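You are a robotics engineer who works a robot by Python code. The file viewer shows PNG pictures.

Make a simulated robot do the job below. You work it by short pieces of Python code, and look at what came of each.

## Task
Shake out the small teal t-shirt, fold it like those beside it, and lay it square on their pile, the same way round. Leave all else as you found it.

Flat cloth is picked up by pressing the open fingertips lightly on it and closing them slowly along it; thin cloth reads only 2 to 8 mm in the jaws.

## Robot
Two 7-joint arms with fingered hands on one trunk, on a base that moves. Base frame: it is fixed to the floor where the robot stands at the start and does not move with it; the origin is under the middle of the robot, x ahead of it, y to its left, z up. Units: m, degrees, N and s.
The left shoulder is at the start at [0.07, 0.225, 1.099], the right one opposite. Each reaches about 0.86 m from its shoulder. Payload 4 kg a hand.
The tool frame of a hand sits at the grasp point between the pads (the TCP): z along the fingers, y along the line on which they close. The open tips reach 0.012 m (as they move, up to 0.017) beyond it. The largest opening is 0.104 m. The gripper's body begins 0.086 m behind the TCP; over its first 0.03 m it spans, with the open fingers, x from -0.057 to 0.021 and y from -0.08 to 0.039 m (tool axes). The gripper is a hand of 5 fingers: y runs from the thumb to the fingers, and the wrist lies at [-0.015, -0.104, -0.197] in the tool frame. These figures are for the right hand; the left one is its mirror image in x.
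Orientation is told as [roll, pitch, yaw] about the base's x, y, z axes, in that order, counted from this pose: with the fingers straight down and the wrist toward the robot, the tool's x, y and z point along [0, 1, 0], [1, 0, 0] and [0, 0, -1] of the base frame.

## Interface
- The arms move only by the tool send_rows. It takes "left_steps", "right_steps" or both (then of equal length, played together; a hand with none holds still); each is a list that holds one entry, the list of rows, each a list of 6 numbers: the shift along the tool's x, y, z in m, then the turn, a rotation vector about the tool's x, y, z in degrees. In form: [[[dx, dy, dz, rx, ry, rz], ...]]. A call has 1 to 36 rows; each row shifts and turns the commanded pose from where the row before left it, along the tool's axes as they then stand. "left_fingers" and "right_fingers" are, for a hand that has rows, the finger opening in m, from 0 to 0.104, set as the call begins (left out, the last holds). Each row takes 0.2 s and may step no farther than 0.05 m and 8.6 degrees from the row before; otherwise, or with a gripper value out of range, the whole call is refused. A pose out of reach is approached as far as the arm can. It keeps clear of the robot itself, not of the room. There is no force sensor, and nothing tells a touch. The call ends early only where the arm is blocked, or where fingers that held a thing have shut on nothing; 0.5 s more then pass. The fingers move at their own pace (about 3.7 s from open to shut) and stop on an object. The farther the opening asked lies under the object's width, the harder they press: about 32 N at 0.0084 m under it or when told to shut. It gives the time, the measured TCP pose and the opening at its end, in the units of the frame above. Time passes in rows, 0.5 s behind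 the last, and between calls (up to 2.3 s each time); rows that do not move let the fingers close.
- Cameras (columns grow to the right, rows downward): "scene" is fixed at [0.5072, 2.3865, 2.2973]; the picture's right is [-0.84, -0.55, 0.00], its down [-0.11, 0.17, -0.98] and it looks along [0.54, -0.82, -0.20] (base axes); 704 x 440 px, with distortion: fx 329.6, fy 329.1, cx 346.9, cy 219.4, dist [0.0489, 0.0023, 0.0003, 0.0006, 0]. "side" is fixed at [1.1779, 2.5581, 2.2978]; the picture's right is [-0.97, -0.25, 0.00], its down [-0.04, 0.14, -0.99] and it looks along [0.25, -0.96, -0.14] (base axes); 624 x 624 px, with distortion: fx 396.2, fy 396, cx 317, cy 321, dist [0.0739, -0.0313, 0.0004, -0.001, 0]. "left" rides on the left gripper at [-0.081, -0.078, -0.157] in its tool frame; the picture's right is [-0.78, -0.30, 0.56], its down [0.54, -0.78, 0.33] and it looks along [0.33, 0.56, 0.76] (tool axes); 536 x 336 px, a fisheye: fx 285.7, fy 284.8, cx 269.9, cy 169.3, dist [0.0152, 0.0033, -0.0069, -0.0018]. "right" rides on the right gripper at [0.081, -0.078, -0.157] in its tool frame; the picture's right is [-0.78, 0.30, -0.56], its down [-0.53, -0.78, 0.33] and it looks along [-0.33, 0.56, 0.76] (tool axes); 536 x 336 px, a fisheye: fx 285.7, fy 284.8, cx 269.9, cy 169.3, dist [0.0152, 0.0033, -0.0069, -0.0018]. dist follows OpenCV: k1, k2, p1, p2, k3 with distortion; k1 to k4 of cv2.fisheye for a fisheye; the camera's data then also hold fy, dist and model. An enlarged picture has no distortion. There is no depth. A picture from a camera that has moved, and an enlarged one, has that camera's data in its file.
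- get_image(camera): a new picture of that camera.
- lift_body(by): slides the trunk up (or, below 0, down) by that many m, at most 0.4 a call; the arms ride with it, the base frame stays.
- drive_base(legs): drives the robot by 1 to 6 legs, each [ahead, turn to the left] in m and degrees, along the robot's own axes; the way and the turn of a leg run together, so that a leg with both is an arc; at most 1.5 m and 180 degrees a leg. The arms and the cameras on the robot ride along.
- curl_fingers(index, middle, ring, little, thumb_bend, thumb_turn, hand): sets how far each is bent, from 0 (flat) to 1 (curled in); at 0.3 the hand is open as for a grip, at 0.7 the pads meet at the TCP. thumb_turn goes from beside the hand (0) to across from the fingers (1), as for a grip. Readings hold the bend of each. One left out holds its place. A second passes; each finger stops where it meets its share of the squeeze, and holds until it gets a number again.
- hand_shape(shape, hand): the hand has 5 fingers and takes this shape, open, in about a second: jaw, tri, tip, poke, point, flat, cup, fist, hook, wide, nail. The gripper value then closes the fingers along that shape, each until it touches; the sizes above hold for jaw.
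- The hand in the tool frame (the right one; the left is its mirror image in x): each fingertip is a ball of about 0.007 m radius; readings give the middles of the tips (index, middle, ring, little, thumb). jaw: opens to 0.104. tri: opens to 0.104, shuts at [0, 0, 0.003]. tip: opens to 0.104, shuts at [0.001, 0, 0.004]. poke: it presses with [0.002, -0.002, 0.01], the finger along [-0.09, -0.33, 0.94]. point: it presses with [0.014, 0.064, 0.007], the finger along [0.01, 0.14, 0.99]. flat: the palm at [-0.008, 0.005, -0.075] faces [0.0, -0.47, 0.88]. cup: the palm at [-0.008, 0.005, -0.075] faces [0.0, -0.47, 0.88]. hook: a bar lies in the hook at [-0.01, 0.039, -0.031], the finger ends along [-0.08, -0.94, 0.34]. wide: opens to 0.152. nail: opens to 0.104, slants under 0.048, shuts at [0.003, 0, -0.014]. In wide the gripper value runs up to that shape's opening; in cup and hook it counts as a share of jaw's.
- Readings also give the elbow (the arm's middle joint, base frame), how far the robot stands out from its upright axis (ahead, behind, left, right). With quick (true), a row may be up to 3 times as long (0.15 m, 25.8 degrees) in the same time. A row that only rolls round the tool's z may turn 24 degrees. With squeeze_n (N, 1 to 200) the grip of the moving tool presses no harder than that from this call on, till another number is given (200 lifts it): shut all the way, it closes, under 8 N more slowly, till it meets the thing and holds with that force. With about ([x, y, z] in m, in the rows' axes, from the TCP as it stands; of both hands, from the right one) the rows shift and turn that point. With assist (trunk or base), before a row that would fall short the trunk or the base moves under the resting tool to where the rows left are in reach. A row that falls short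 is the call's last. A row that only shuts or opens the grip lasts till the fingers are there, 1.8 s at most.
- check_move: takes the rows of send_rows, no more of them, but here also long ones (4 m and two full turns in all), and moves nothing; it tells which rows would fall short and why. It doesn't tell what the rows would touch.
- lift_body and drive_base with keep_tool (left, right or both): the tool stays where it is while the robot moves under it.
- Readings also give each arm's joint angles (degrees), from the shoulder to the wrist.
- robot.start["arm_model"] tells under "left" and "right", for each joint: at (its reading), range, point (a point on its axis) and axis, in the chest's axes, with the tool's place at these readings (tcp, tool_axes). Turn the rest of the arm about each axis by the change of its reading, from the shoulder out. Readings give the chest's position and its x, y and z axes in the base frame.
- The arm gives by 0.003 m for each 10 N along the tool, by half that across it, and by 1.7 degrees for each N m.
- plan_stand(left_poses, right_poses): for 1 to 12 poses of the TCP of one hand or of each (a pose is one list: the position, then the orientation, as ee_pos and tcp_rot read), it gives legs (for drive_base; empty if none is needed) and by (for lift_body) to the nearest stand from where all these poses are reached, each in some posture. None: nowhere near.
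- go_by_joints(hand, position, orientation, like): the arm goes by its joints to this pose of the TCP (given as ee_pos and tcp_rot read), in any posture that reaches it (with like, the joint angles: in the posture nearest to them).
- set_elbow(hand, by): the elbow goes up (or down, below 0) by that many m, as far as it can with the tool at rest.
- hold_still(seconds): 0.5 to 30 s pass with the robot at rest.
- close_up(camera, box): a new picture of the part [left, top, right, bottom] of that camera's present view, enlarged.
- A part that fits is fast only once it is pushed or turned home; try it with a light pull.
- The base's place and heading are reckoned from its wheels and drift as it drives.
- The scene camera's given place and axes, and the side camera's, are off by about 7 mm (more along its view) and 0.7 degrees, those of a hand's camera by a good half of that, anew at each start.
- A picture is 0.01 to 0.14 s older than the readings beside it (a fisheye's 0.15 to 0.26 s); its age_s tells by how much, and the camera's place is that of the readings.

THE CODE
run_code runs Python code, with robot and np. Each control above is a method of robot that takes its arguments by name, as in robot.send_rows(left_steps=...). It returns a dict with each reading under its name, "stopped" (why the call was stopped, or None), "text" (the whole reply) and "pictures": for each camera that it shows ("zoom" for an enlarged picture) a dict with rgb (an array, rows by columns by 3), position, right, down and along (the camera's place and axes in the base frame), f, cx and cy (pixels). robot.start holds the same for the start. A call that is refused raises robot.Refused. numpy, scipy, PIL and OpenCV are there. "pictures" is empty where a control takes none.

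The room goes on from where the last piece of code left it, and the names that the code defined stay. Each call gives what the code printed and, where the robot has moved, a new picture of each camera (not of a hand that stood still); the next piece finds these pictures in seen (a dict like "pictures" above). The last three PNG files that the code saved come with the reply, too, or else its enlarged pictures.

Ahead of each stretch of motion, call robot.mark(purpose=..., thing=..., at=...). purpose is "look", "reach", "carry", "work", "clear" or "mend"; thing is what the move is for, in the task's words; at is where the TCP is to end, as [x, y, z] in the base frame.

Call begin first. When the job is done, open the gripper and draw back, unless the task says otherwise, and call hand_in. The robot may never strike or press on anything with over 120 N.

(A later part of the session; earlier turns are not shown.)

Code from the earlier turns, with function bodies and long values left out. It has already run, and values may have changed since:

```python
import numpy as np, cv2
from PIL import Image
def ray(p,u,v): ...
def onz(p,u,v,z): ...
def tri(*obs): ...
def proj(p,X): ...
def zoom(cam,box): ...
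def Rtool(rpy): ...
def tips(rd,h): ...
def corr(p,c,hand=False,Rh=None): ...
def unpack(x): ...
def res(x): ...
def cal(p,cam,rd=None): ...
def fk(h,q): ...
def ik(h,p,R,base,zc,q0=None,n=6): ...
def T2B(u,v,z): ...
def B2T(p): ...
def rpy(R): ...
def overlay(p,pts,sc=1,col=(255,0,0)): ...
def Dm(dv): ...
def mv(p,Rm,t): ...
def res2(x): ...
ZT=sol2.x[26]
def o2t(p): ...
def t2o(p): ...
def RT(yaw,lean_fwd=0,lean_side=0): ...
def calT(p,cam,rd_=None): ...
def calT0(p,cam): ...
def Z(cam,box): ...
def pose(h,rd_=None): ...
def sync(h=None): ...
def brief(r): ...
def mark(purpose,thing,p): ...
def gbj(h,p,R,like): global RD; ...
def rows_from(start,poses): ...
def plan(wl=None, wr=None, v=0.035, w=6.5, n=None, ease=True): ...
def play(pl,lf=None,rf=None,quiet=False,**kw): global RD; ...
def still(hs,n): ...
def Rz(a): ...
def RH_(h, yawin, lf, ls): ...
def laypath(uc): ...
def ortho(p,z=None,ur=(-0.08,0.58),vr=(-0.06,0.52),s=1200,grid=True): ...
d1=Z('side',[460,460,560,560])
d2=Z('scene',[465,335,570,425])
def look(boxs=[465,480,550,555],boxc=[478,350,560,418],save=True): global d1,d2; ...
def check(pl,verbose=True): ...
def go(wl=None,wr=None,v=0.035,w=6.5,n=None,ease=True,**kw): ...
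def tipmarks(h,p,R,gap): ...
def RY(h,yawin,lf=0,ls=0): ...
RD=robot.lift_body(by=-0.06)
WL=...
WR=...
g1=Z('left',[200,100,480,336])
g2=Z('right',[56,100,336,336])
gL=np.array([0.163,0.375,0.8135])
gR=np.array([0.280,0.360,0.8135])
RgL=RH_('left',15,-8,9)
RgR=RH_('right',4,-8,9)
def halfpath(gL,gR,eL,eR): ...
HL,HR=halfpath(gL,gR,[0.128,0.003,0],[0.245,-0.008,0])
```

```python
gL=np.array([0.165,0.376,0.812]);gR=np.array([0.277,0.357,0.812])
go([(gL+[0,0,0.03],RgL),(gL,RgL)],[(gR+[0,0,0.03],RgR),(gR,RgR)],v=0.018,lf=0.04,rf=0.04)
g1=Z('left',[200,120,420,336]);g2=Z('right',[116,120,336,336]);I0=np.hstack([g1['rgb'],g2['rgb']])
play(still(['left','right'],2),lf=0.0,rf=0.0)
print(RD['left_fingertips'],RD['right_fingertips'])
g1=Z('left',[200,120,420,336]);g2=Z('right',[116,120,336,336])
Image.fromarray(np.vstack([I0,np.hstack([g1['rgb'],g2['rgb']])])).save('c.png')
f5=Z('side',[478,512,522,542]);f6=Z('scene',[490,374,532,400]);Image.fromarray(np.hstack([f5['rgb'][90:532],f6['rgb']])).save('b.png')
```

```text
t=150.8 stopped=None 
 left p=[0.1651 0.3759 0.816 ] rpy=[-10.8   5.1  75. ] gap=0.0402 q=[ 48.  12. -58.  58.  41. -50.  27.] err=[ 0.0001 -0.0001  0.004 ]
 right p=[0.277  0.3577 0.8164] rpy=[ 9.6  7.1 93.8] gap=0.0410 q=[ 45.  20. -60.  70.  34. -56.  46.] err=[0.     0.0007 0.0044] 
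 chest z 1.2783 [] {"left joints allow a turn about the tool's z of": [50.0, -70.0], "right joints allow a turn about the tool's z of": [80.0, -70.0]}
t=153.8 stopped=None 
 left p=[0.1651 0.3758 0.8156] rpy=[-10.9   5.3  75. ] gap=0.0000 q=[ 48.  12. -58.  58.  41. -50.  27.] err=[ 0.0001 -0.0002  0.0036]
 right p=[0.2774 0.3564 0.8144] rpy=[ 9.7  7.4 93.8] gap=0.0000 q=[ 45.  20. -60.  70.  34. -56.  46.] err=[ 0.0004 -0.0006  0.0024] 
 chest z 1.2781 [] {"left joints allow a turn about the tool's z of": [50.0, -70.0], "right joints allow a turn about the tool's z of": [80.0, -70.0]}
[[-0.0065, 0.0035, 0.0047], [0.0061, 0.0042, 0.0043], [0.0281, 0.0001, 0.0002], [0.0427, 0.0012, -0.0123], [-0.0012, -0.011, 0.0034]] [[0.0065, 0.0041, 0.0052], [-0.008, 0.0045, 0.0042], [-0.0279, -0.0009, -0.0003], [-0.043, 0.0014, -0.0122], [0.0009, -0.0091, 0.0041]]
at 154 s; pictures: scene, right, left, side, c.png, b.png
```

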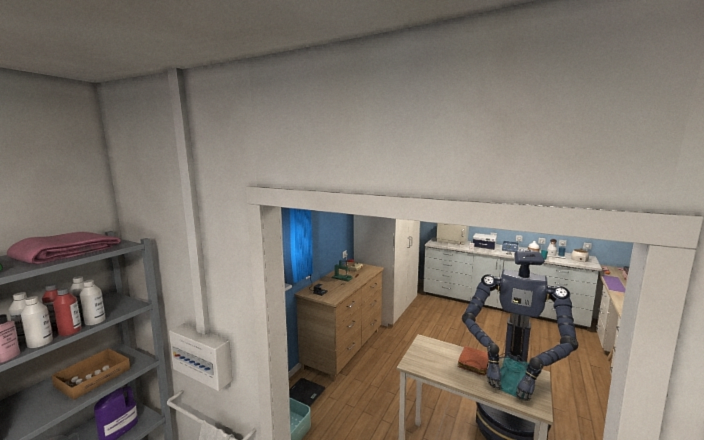

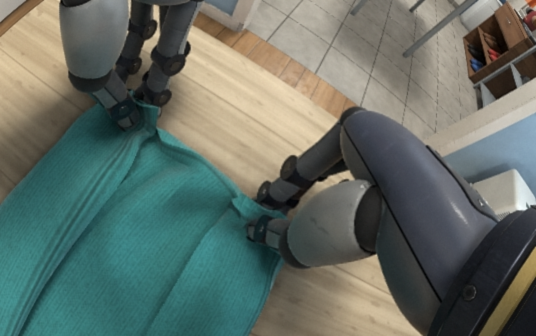

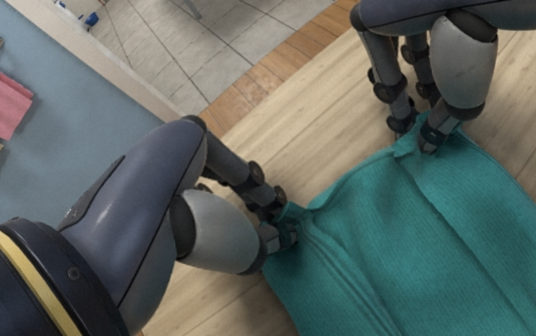

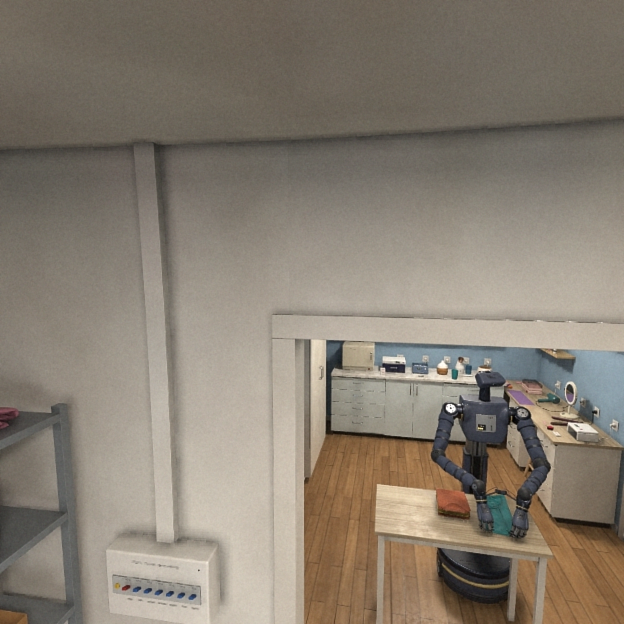

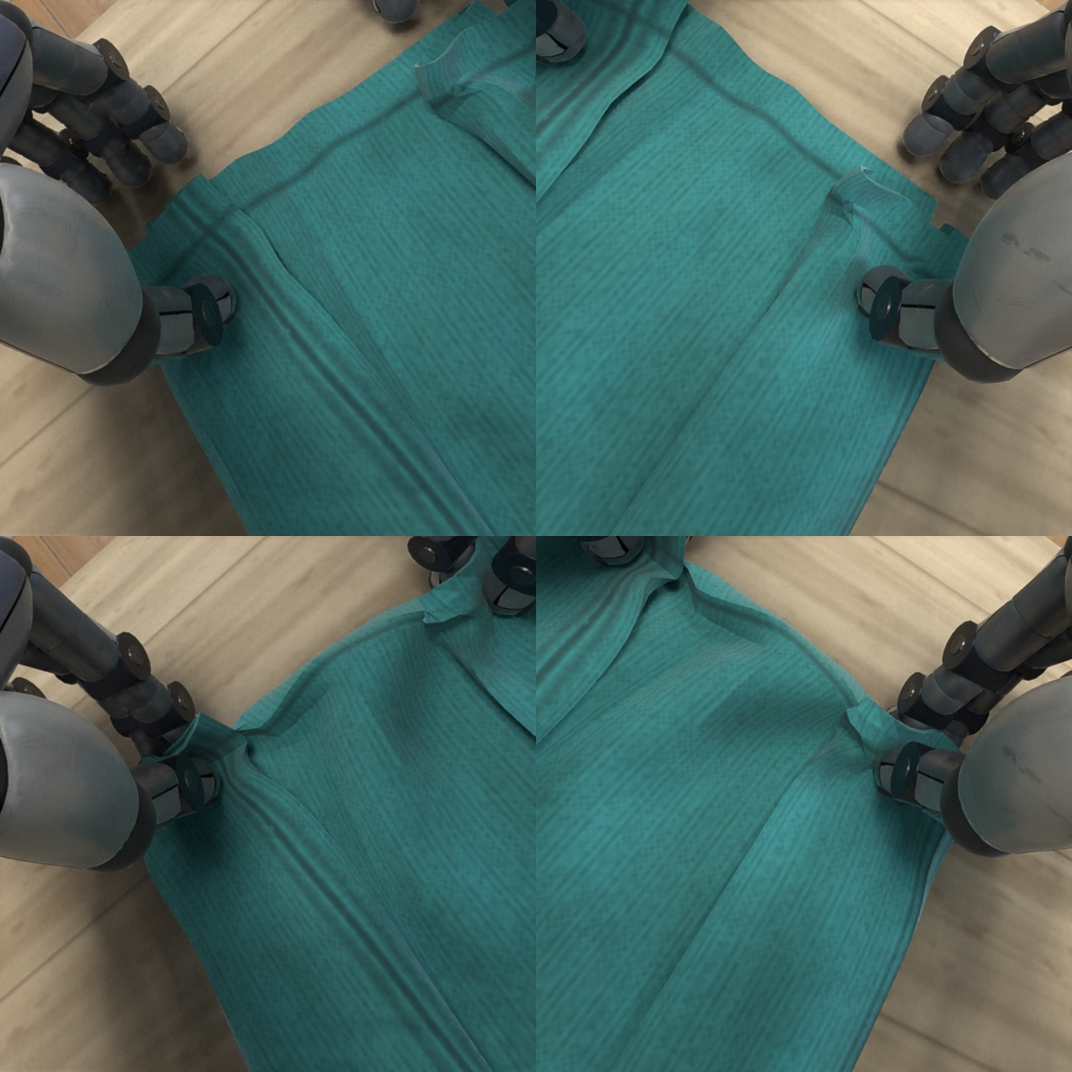

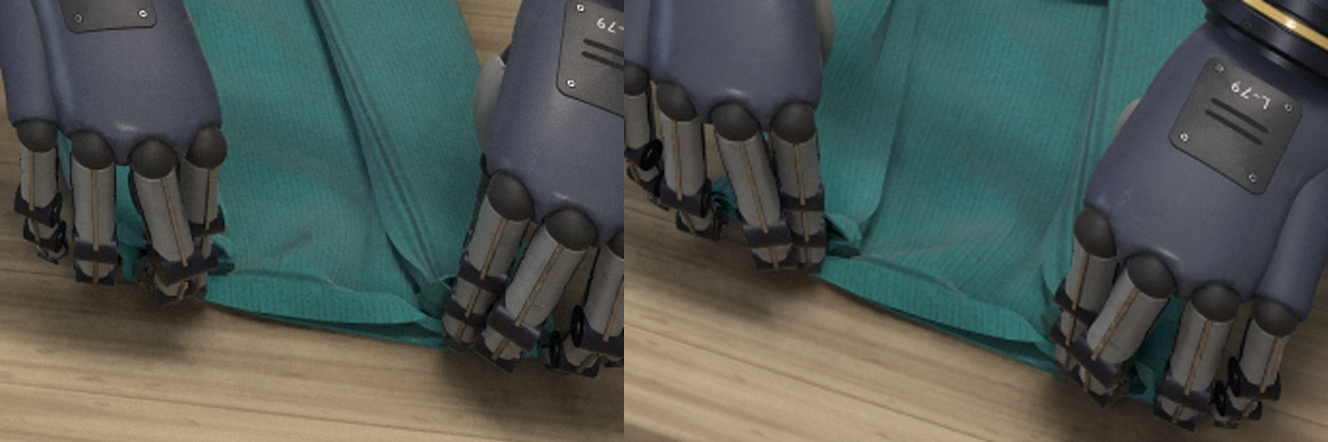

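```python
mark('work','small teal t-shirt',[0.245,0.0,0.845])
HL,HR=halfpath(gL,gR,[0.128,0.015,0],[0.242,0.003,0])
go(HL[:3],HR[:3],v=0.025)
look(boxs=[465,470,550,550],boxc=[478,345,560,413])
```

```text
t=157.1 stopped=None 
 left p=[0.1462 0.1951 0.9453] rpy=[ -5.6 -17.2  74.6] gap=0.0000 q=[ 25.  36. -58. 128.   1. -68.  57.] err=[-0.0003 -0.0004  0.0003]
 right p=[0.26   0.1795 0.9449] rpy=[ 10.9 -15.6  93.9] gap=0.0000 q=[ 25.  37. -62. 131.  -5. -76.  72.] err=[ 0.0005 -0.0005 -0.0001] 
 chest z 1.2787 [] {"left joints allow a turn about the tool's z of": [300.0, -80.0], "right joints allow a turn about the tool's z of": [70.0, -80.0]}
at 157 s; pictures: scene, right, left, side, a.png, b.png
```

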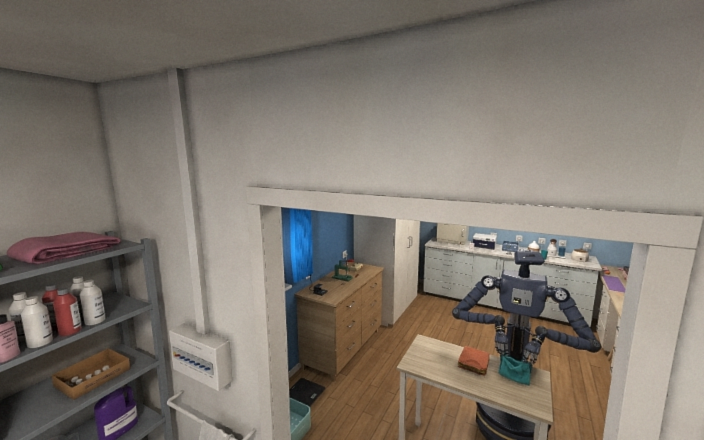

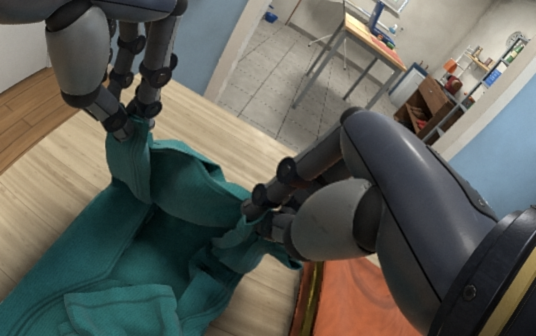

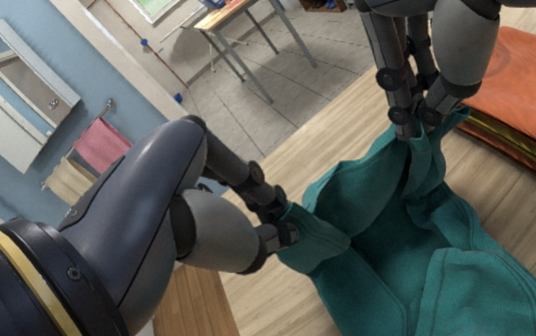

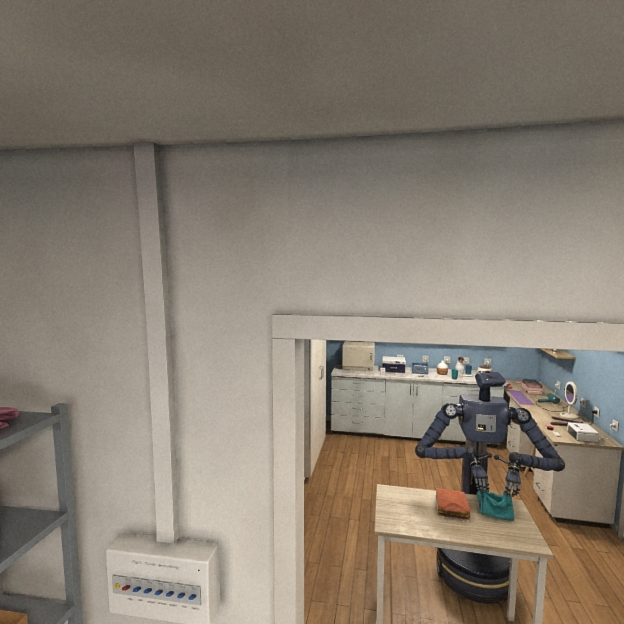

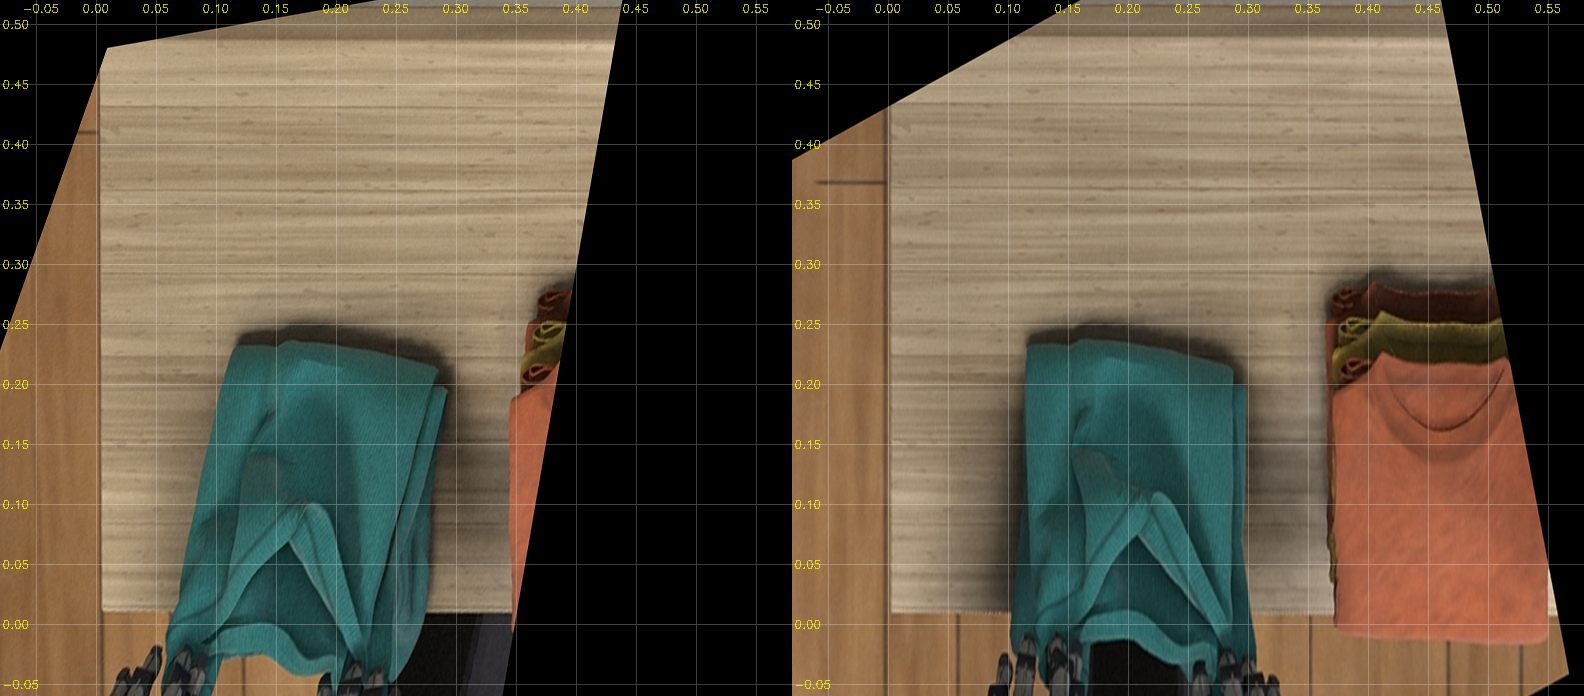

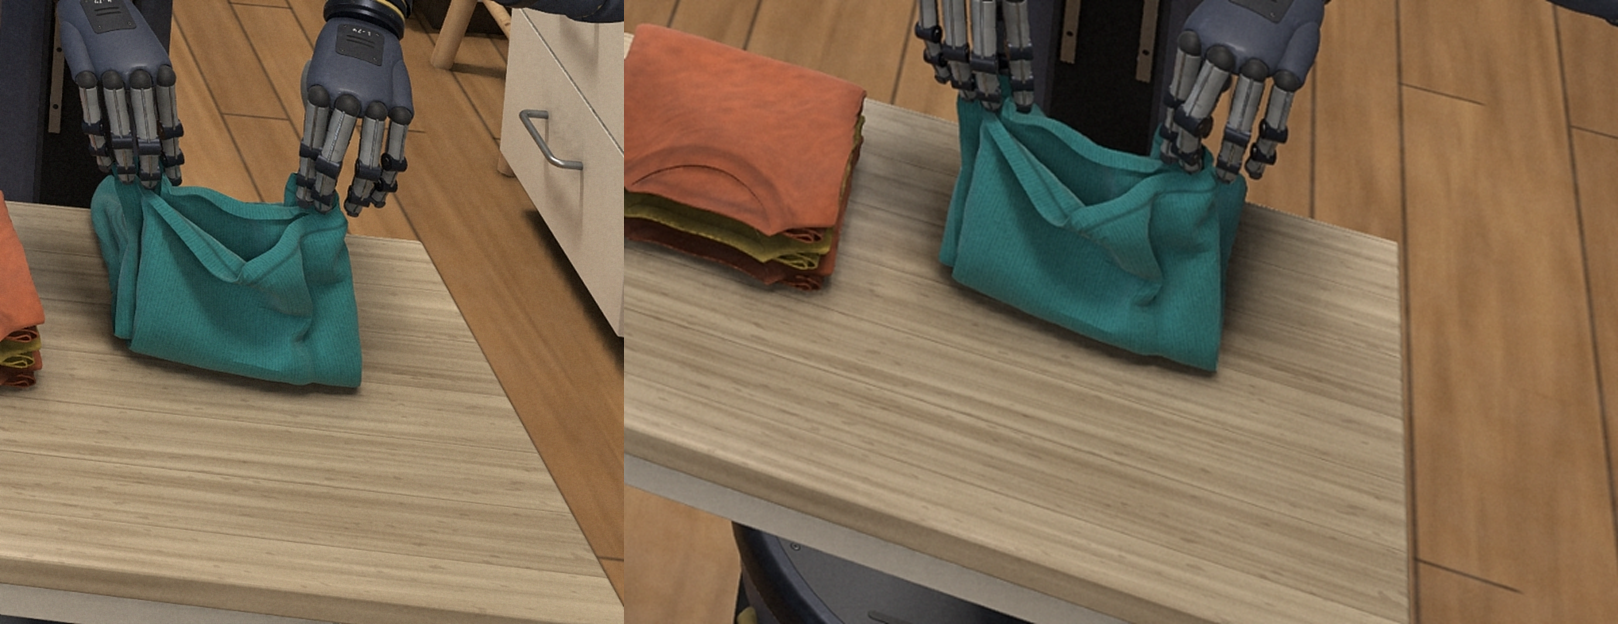

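```python
HL,HR=halfpath(gL,gR,[0.126,0.015,0],[0.245,0.003,0])
go(HL[3:5],HR[3:5],v=0.025)
g1=Z('left',[180,80,536,336]);g2=Z('right',[0,80,356,336])
Image.fromarray(np.hstack([g1['rgb'],g2['rgb']])).save('c.png')
look(boxs=[465,470,550,550],boxc=[478,345,560,413])
```

```text
t=160.7 stopped=None 
 left p=[0.1292 0.0435 0.8721] rpy=[  2.7 -40.9  70.3] gap=0.0000 q=[-10.  43. -70. 124. -78. -55.  92.] err=[ 0.0001 -0.0004  0.0001]
 right p=[0.2474 0.0314 0.8722] rpy=[  8.5 -40.6  95.2] gap=0.0000 q=[ -2.  38. -84. 121. -77. -72. 100.] err=[-0.0001  0.0001  0.0002] 
 chest z 1.2784 [] {"left joints allow a turn about the tool's z of": [200.0, -120.0], "right joints allow a turn about the tool's z of": [130.0, -200.0]}
at 161 s; pictures: scene, right, left, side, c.png, a.png, b.png
```

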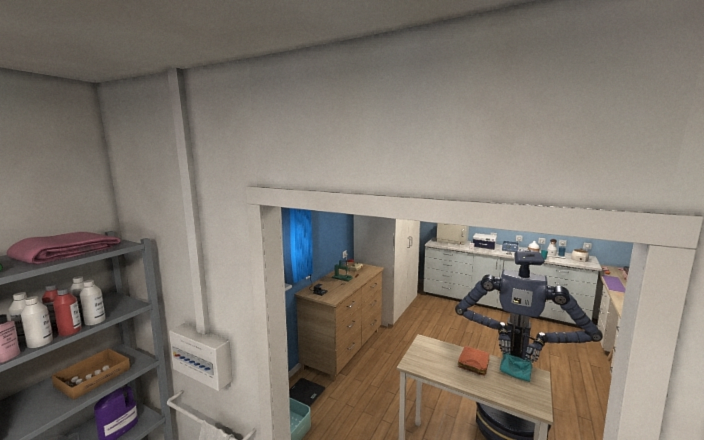

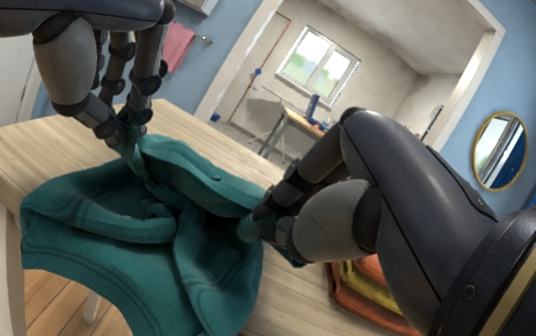

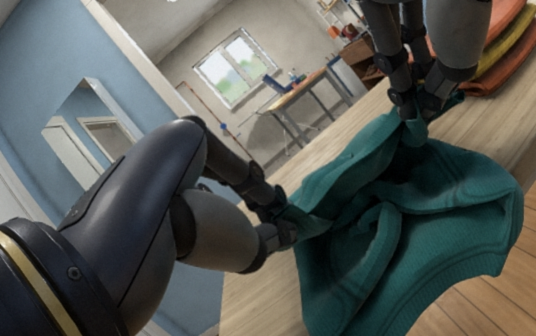

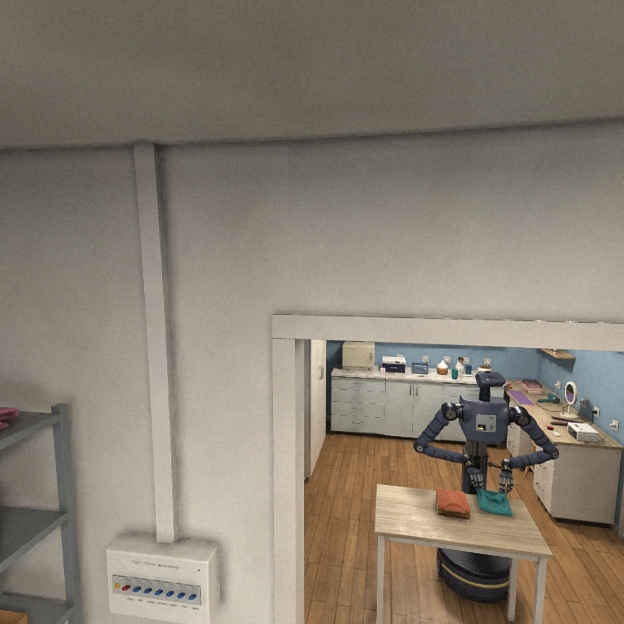

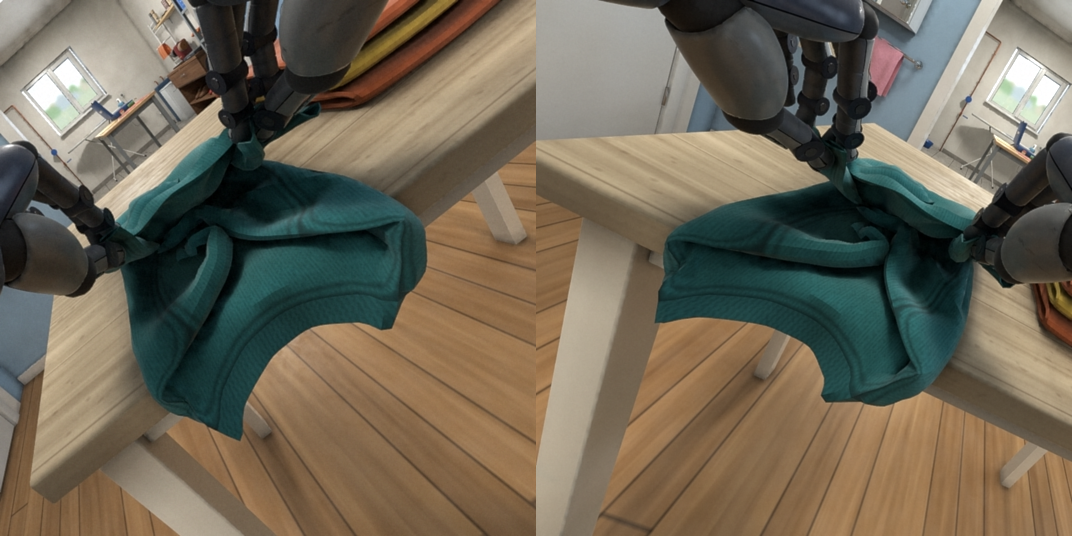

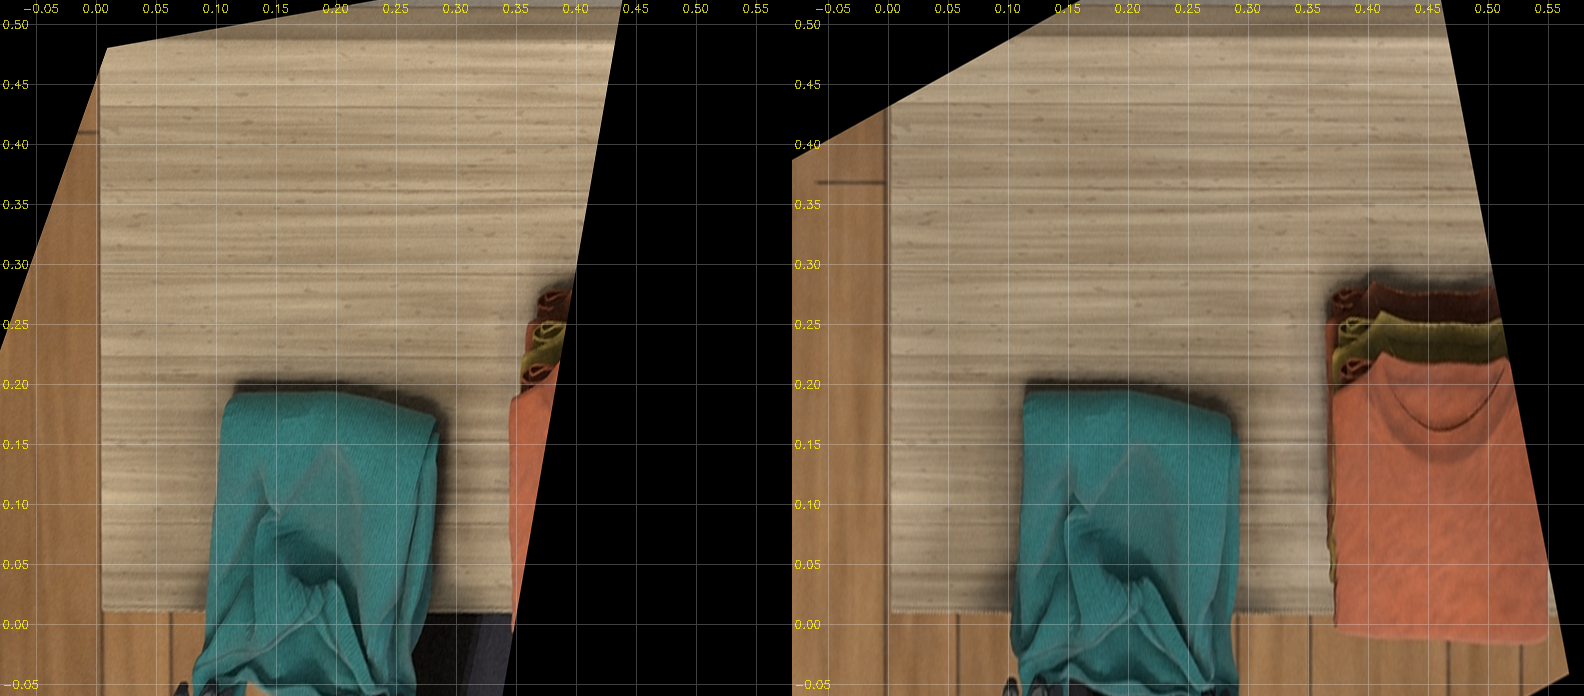

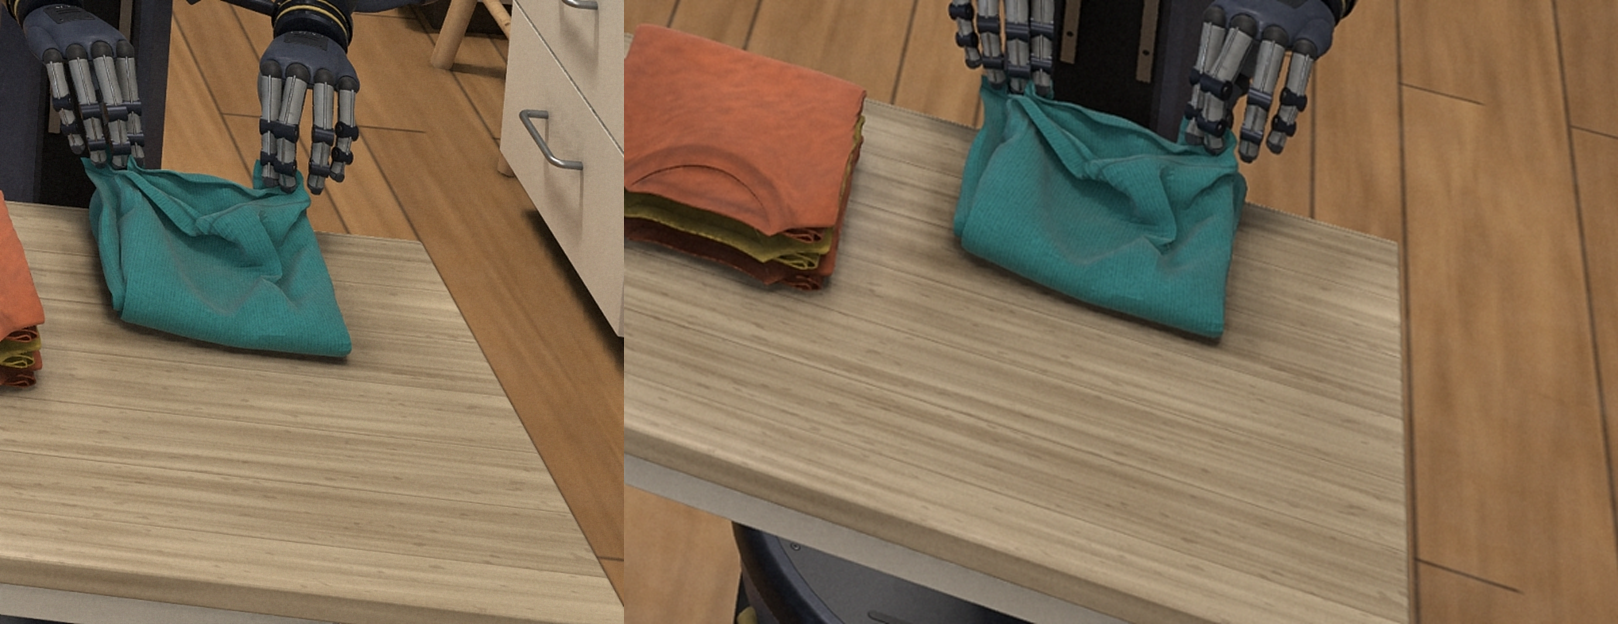

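```python
for n,a,b in [('neckL',(239,439),(120,322)),('neckR',(392,328),(288,401)),('cornerL',(160,398),(130,242)),('cornerR',(424,232),(382,396)),('seamR',(385,228),(380,372)),('shoulderL',(188,350),(200,262)),('tablecorner',(30,487),(0,0))][:-1]:
    print(n,tri((g1,*a),(g2,*b)))
print(onz(g1,30,487,ZT))
Image.fromarray(np.hstack([ortho(g1,z=0.805,ur=(0.05,0.35),vr=(-0.08,0.12),s=2400),ortho(g2,z=0.805,ur=(0.05,0.35),vr=(-0.08,0.12),s=2400)])).save('a.png')
```

```text
neckL (array([ 0.1251, -0.0349,  0.7776]), [0.001273691165356837, 0.001273691165356958])
neckR (array([ 0.2157, -0.0351,  0.7737]), [0.0014014695724343825, 0.0014014695724343142])
cornerL (array([ 0.1041, -0.0175,  0.8056]), [0.0008605781078282209, 0.0008605781078281567])
cornerR (array([ 0.2617, -0.0242,  0.791 ]), [0.0008434664794045994, 0.0008434664794047275])
seamR (array([ 0.256 , -0.0127,  0.7936]), [0.0002957035161900991, 0.0002957035161901869])
shoulderL (array([ 0.1297, -0.0012,  0.799 ]), [0.001172975613094782, 0.0011729756130949484])
[-0.0001 -0.0029  0.7975]
at 161 s; pictures: a.png
```

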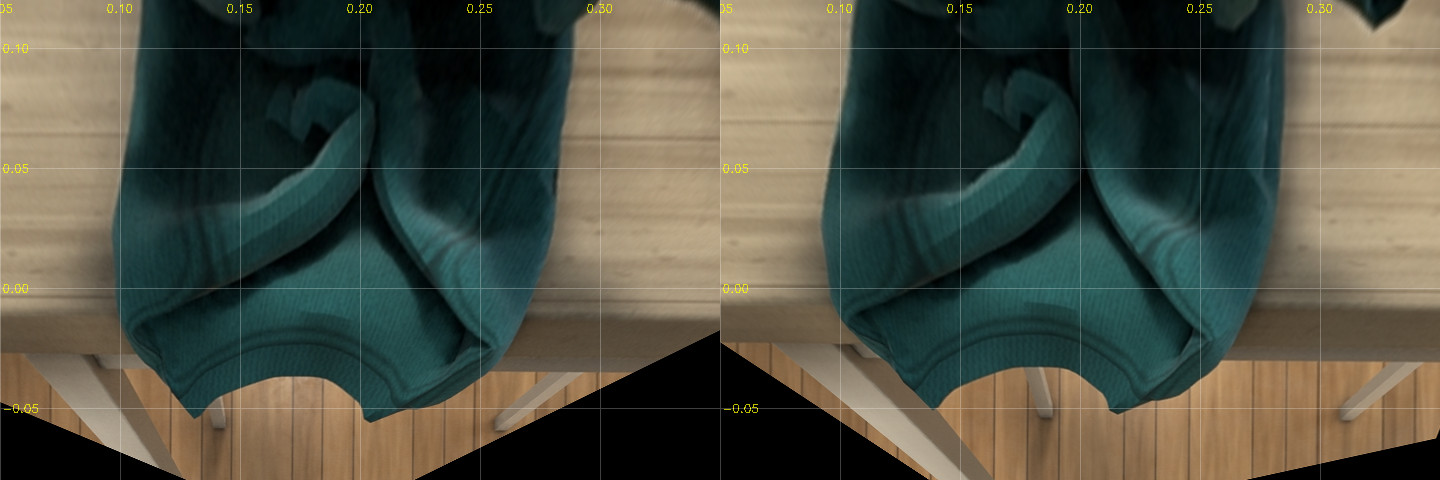

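```python
def RL_(lf,yi=12,ls=10): return RH_('left',yi,lf,ls)
def RR_(lf,yi=2,ls=12): return RH_('right',yi,lf,ls)
eL=np.array([0.128,-0.006,0.828]);eR=np.array([0.243,-0.015,0.826])
WL=[([0.128,0.012,0.85],RL_(48)),(eL,RL_(55))];WR=[([0.245,0.002,0.85],RR_(48)),(eR,RR_(55))]
BL=[(eL+[0,-0.045,0.004],RL_(57)),([0.124,-0.06,0.80],RL_(60)),([0.124,-0.012,0.803],RL_(60)),([0.124,-0.01,0.813],RL_(60))]
BR=[(eR+[0,-0.045,0.004],RR_(57)),([0.243,-0.066,0.80],RR_(60)),([0.243,-0.017,0.803],RR_(60)),([0.243,-0.015,0.813],RR_(60))]
check(plan(WL+BL,WR+BR,v=0.02))
go(WL,WR,v=0.018)
g1=Z('left',[180,80,536,336]);g2=Z('right',[0,80,356,336])
Image.fromarray(np.hstack([g1['rgb'],g2['rgb']])).save('c.png')
look(boxs=[465,470,535,535],boxc=[485,345,550,397])
```

```text
check 12 every row is in reach
t=162.3 stopped=None 
 left p=[ 0.1279 -0.0063  0.8287] rpy=[  7.2 -55.4  69.1] gap=0.0000 q=[ -14.   37.  -76.  102. -110.  -70.  116.] err=[-0.0001 -0.0003  0.0007]
 right p=[ 0.2427 -0.0154  0.8256] rpy=[  8.8 -55.4  93.9] gap=0.0000 q=[  -6.   31.  -89.   98. -102.  -83.  118.] err=[-0.0003 -0.0004 -0.0004] 
 chest z 1.2784 [] {"left joints allow a turn about the tool's z of": [70.0, -140.0], "right joints allow a turn about the tool's z of": [100.0, -250.0]}
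at 163 s; pictures: scene, right, left, side, c.png, a.png, b.png
```

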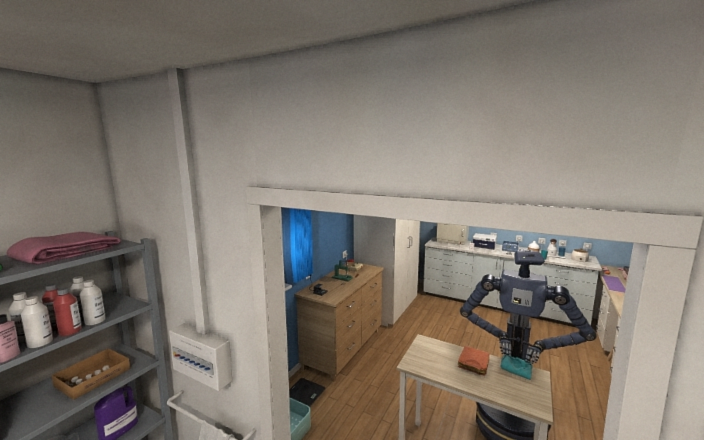

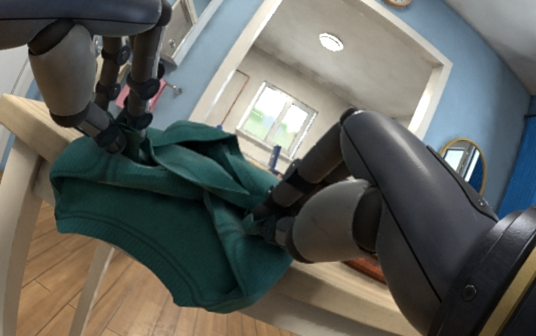

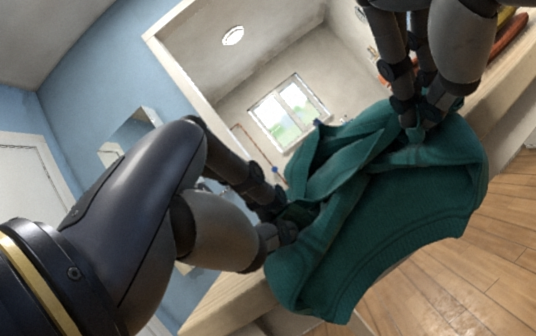

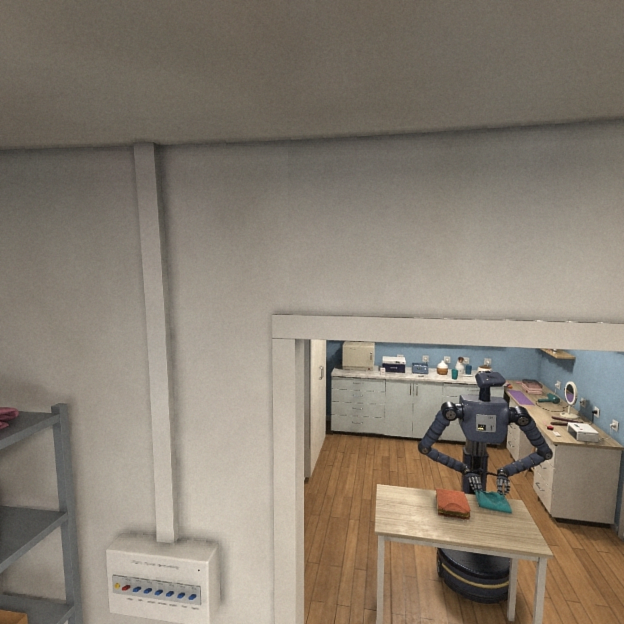

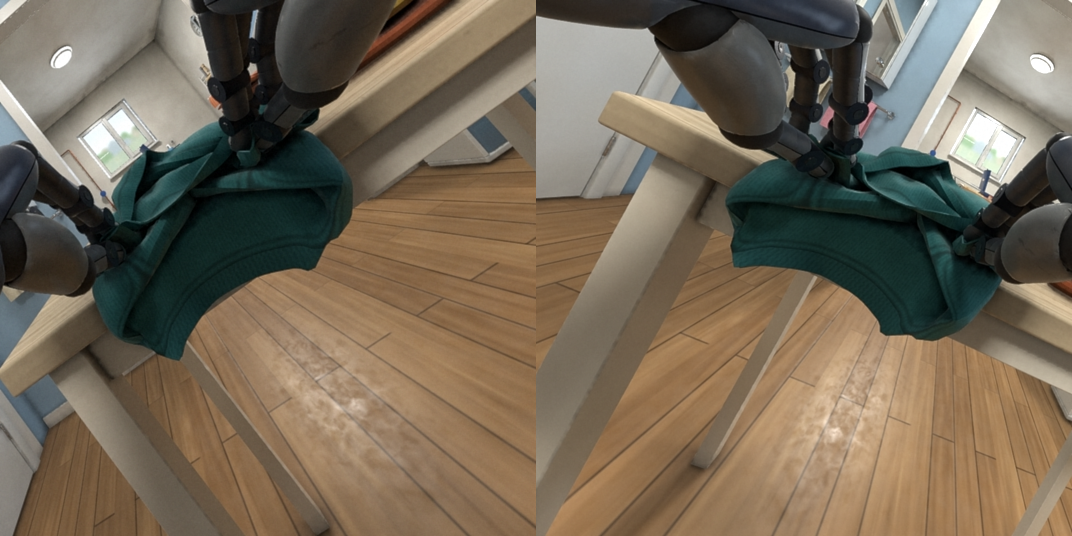

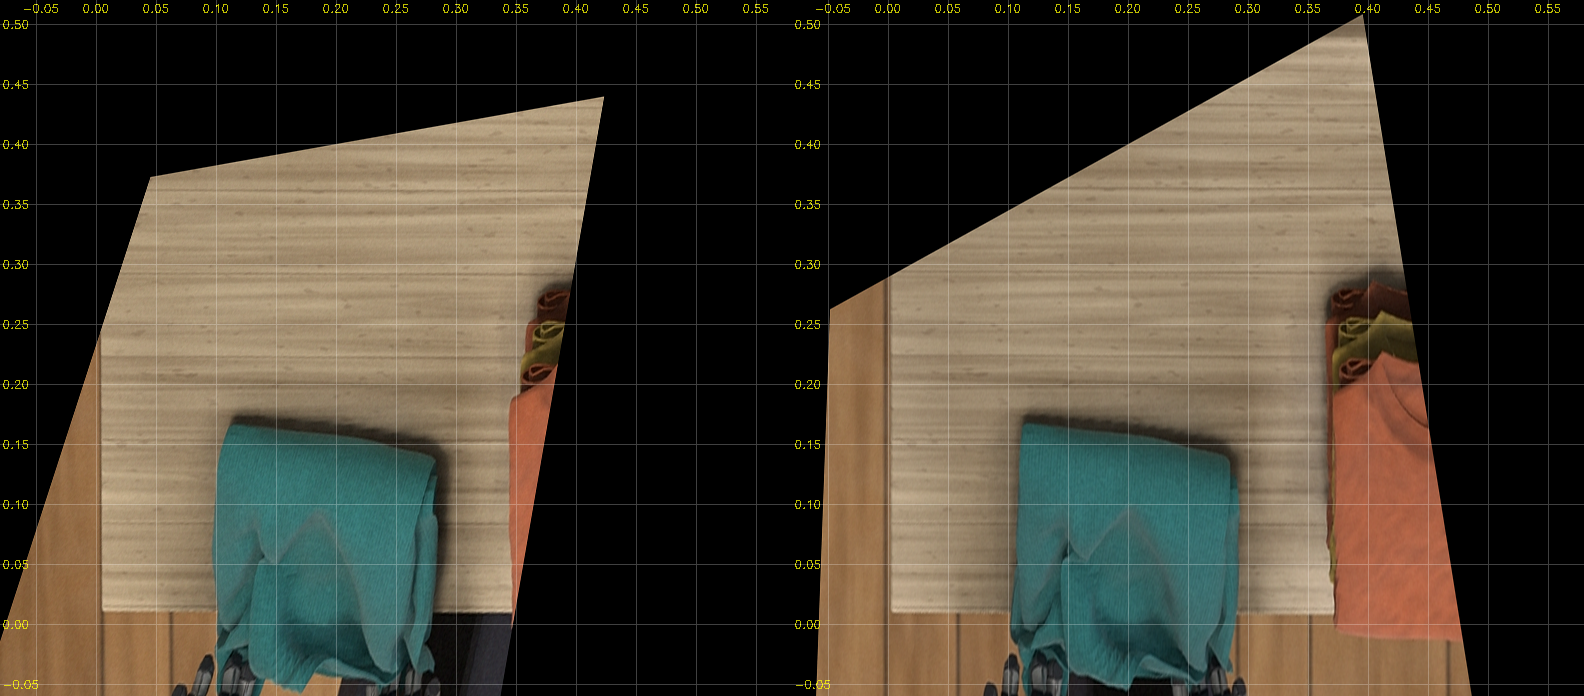

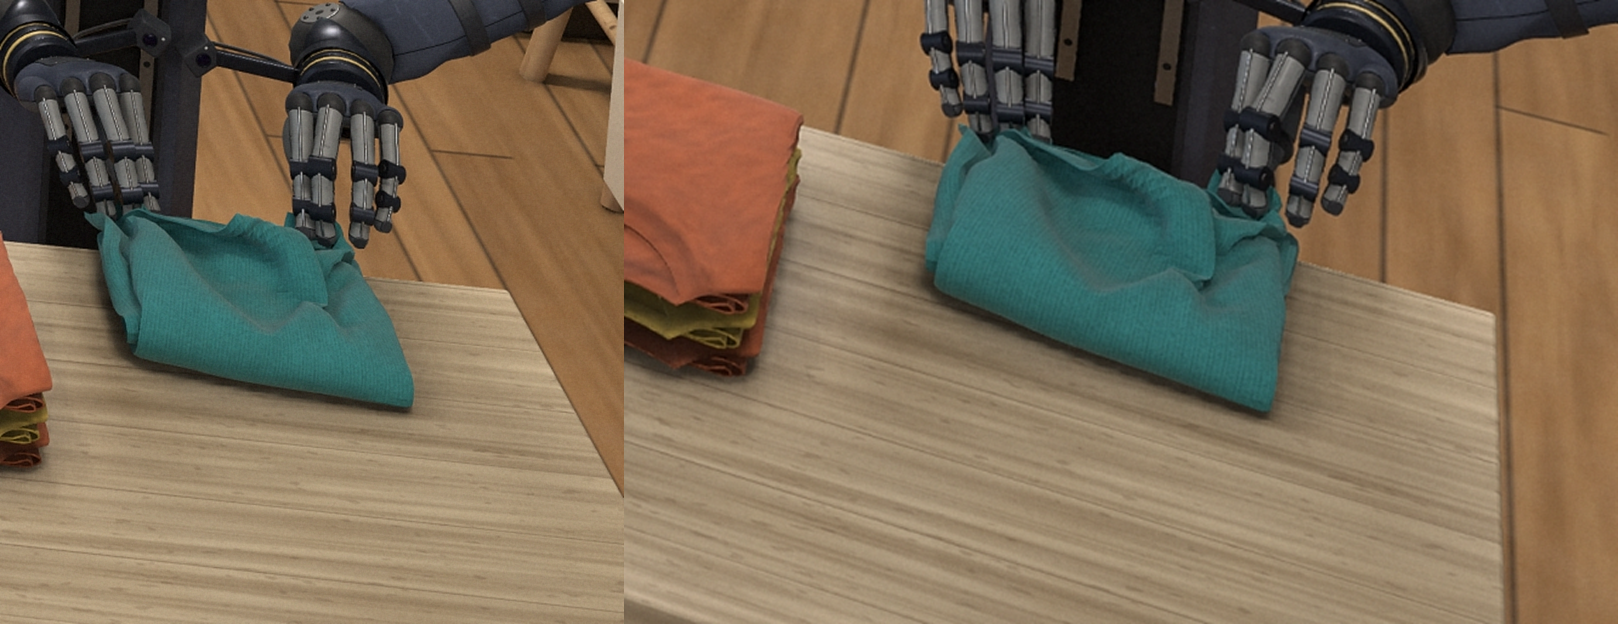

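```python
for n,a,b in [('neckL',(180,360),(197,266)),('neckR',(312,269),(349,334)),('cornerL',(122,335),(194,205)),('cornerR',(335,188),(430,322)),('hemtop',(142,146),(412,163))]:
    print(n,tri((g1,*a),(g2,*b)))
D2=lambda x,y:((x-624)/1.412,y/1.412)
print('foldL',tri((d1,411,404),(d2,*D2(1270,410))),'foldR',tri((d1,138,355),(d2,*D2(937,287))),'peak',tri((d1,290,305),(d2,*D2(1172,270))),tri((d1,238,215),(d2,*D2(1120,155))))
```

```text
neckL (array([ 0.1255, -0.0333,  0.7485]), [0.0010534650604588428, 0.0010534650604587235])
neckR (array([ 0.2221, -0.0198,  0.7391]), [0.001177576875823797, 0.001177576875824006])
cornerL (array([ 0.1036, -0.024 ,  0.7757]), [0.0005277596576168826, 0.0005277596576169647])
cornerR (array([0.2755, 0.0016, 0.7604]), [0.0008273706634281822, 0.0008273706634281865])
hemtop (array([0.2013, 0.0533, 0.8672]), [0.0023484678695257213, 0.002348467869525538])
foldL (array([0.1112, 0.167 , 0.8054]), [0.0005592140533806766, 0.0005592140533809463]) foldR (array([0.2818, 0.1465, 0.8089]), [0.00010083912948213926, 0.00010083912948239033]) peak (array([0.1646, 0.0688, 0.811 ]), [0.0005577530660279791, 0.0005577530660280165]) (array([0.1973, 0.0474, 0.8625]), [0.0001760514683121082, 0.0001760514683120341])
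at 163 s; pictures: none, as the robot has not moved
```

```python
pL=np.array([0.140,0.146,0.823]);pR=np.array([0.255,0.131,0.823])
WL=[(eL+[0,-0.022,0.012],RL_(55)),([0.126,-0.025,0.875],RL_(48)),([0.132,0.06,0.90],RL_(35)),(pL+[0,-0.003,0.045],RL_(25)),(pL,RL_(25))]
WR=[(eR+[0,-0.022,0.012],RR_(55)),([0.245,-0.034,0.875],RR_(48)),([0.25,0.05,0.90],RR_(35)),(pR+[0,-0.003,0.045],RR_(25)),(pR,RR_(25))]
assert check(plan(WL,WR,v=0.028))
mark('clear','small teal t-shirt',eR+[0,-0.022,0.012])
play(still(['left','right'],1),lf=0.02,rf=0.02,quiet=True)
mark('mend','small teal t-shirt',pR+[0,0.035,0])
go(WL[:4],WR[:4],v=0.028)
look(boxs=[465,470,535,535],boxc=[485,345,550,397])
```

```text
check 12 every row is in reach
t=167.1 stopped=None 
 left p=[0.139  0.1435 0.8687] rpy=[ -4.3 -26.8  76.9] gap=0.0203 q=[  6.  37. -61. 123. -34. -54.  72.] err=[-0.001   0.0005  0.0007]
 right p=[0.2547 0.1279 0.8673] rpy=[ 11.3 -25.2  92.3] gap=0.0215 q=[ 10.  38. -71. 124. -39. -66.  88.] err=[-0.0003 -0.0001 -0.0007] 
 chest z 1.278 [] {"left joints allow a turn about the tool's z of": [110.0, -90.0], "right joints allow a turn about the tool's z of": [100.0, -120.0]}
at 167 s; pictures: scene, right, left, side, a.png, b.png
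```

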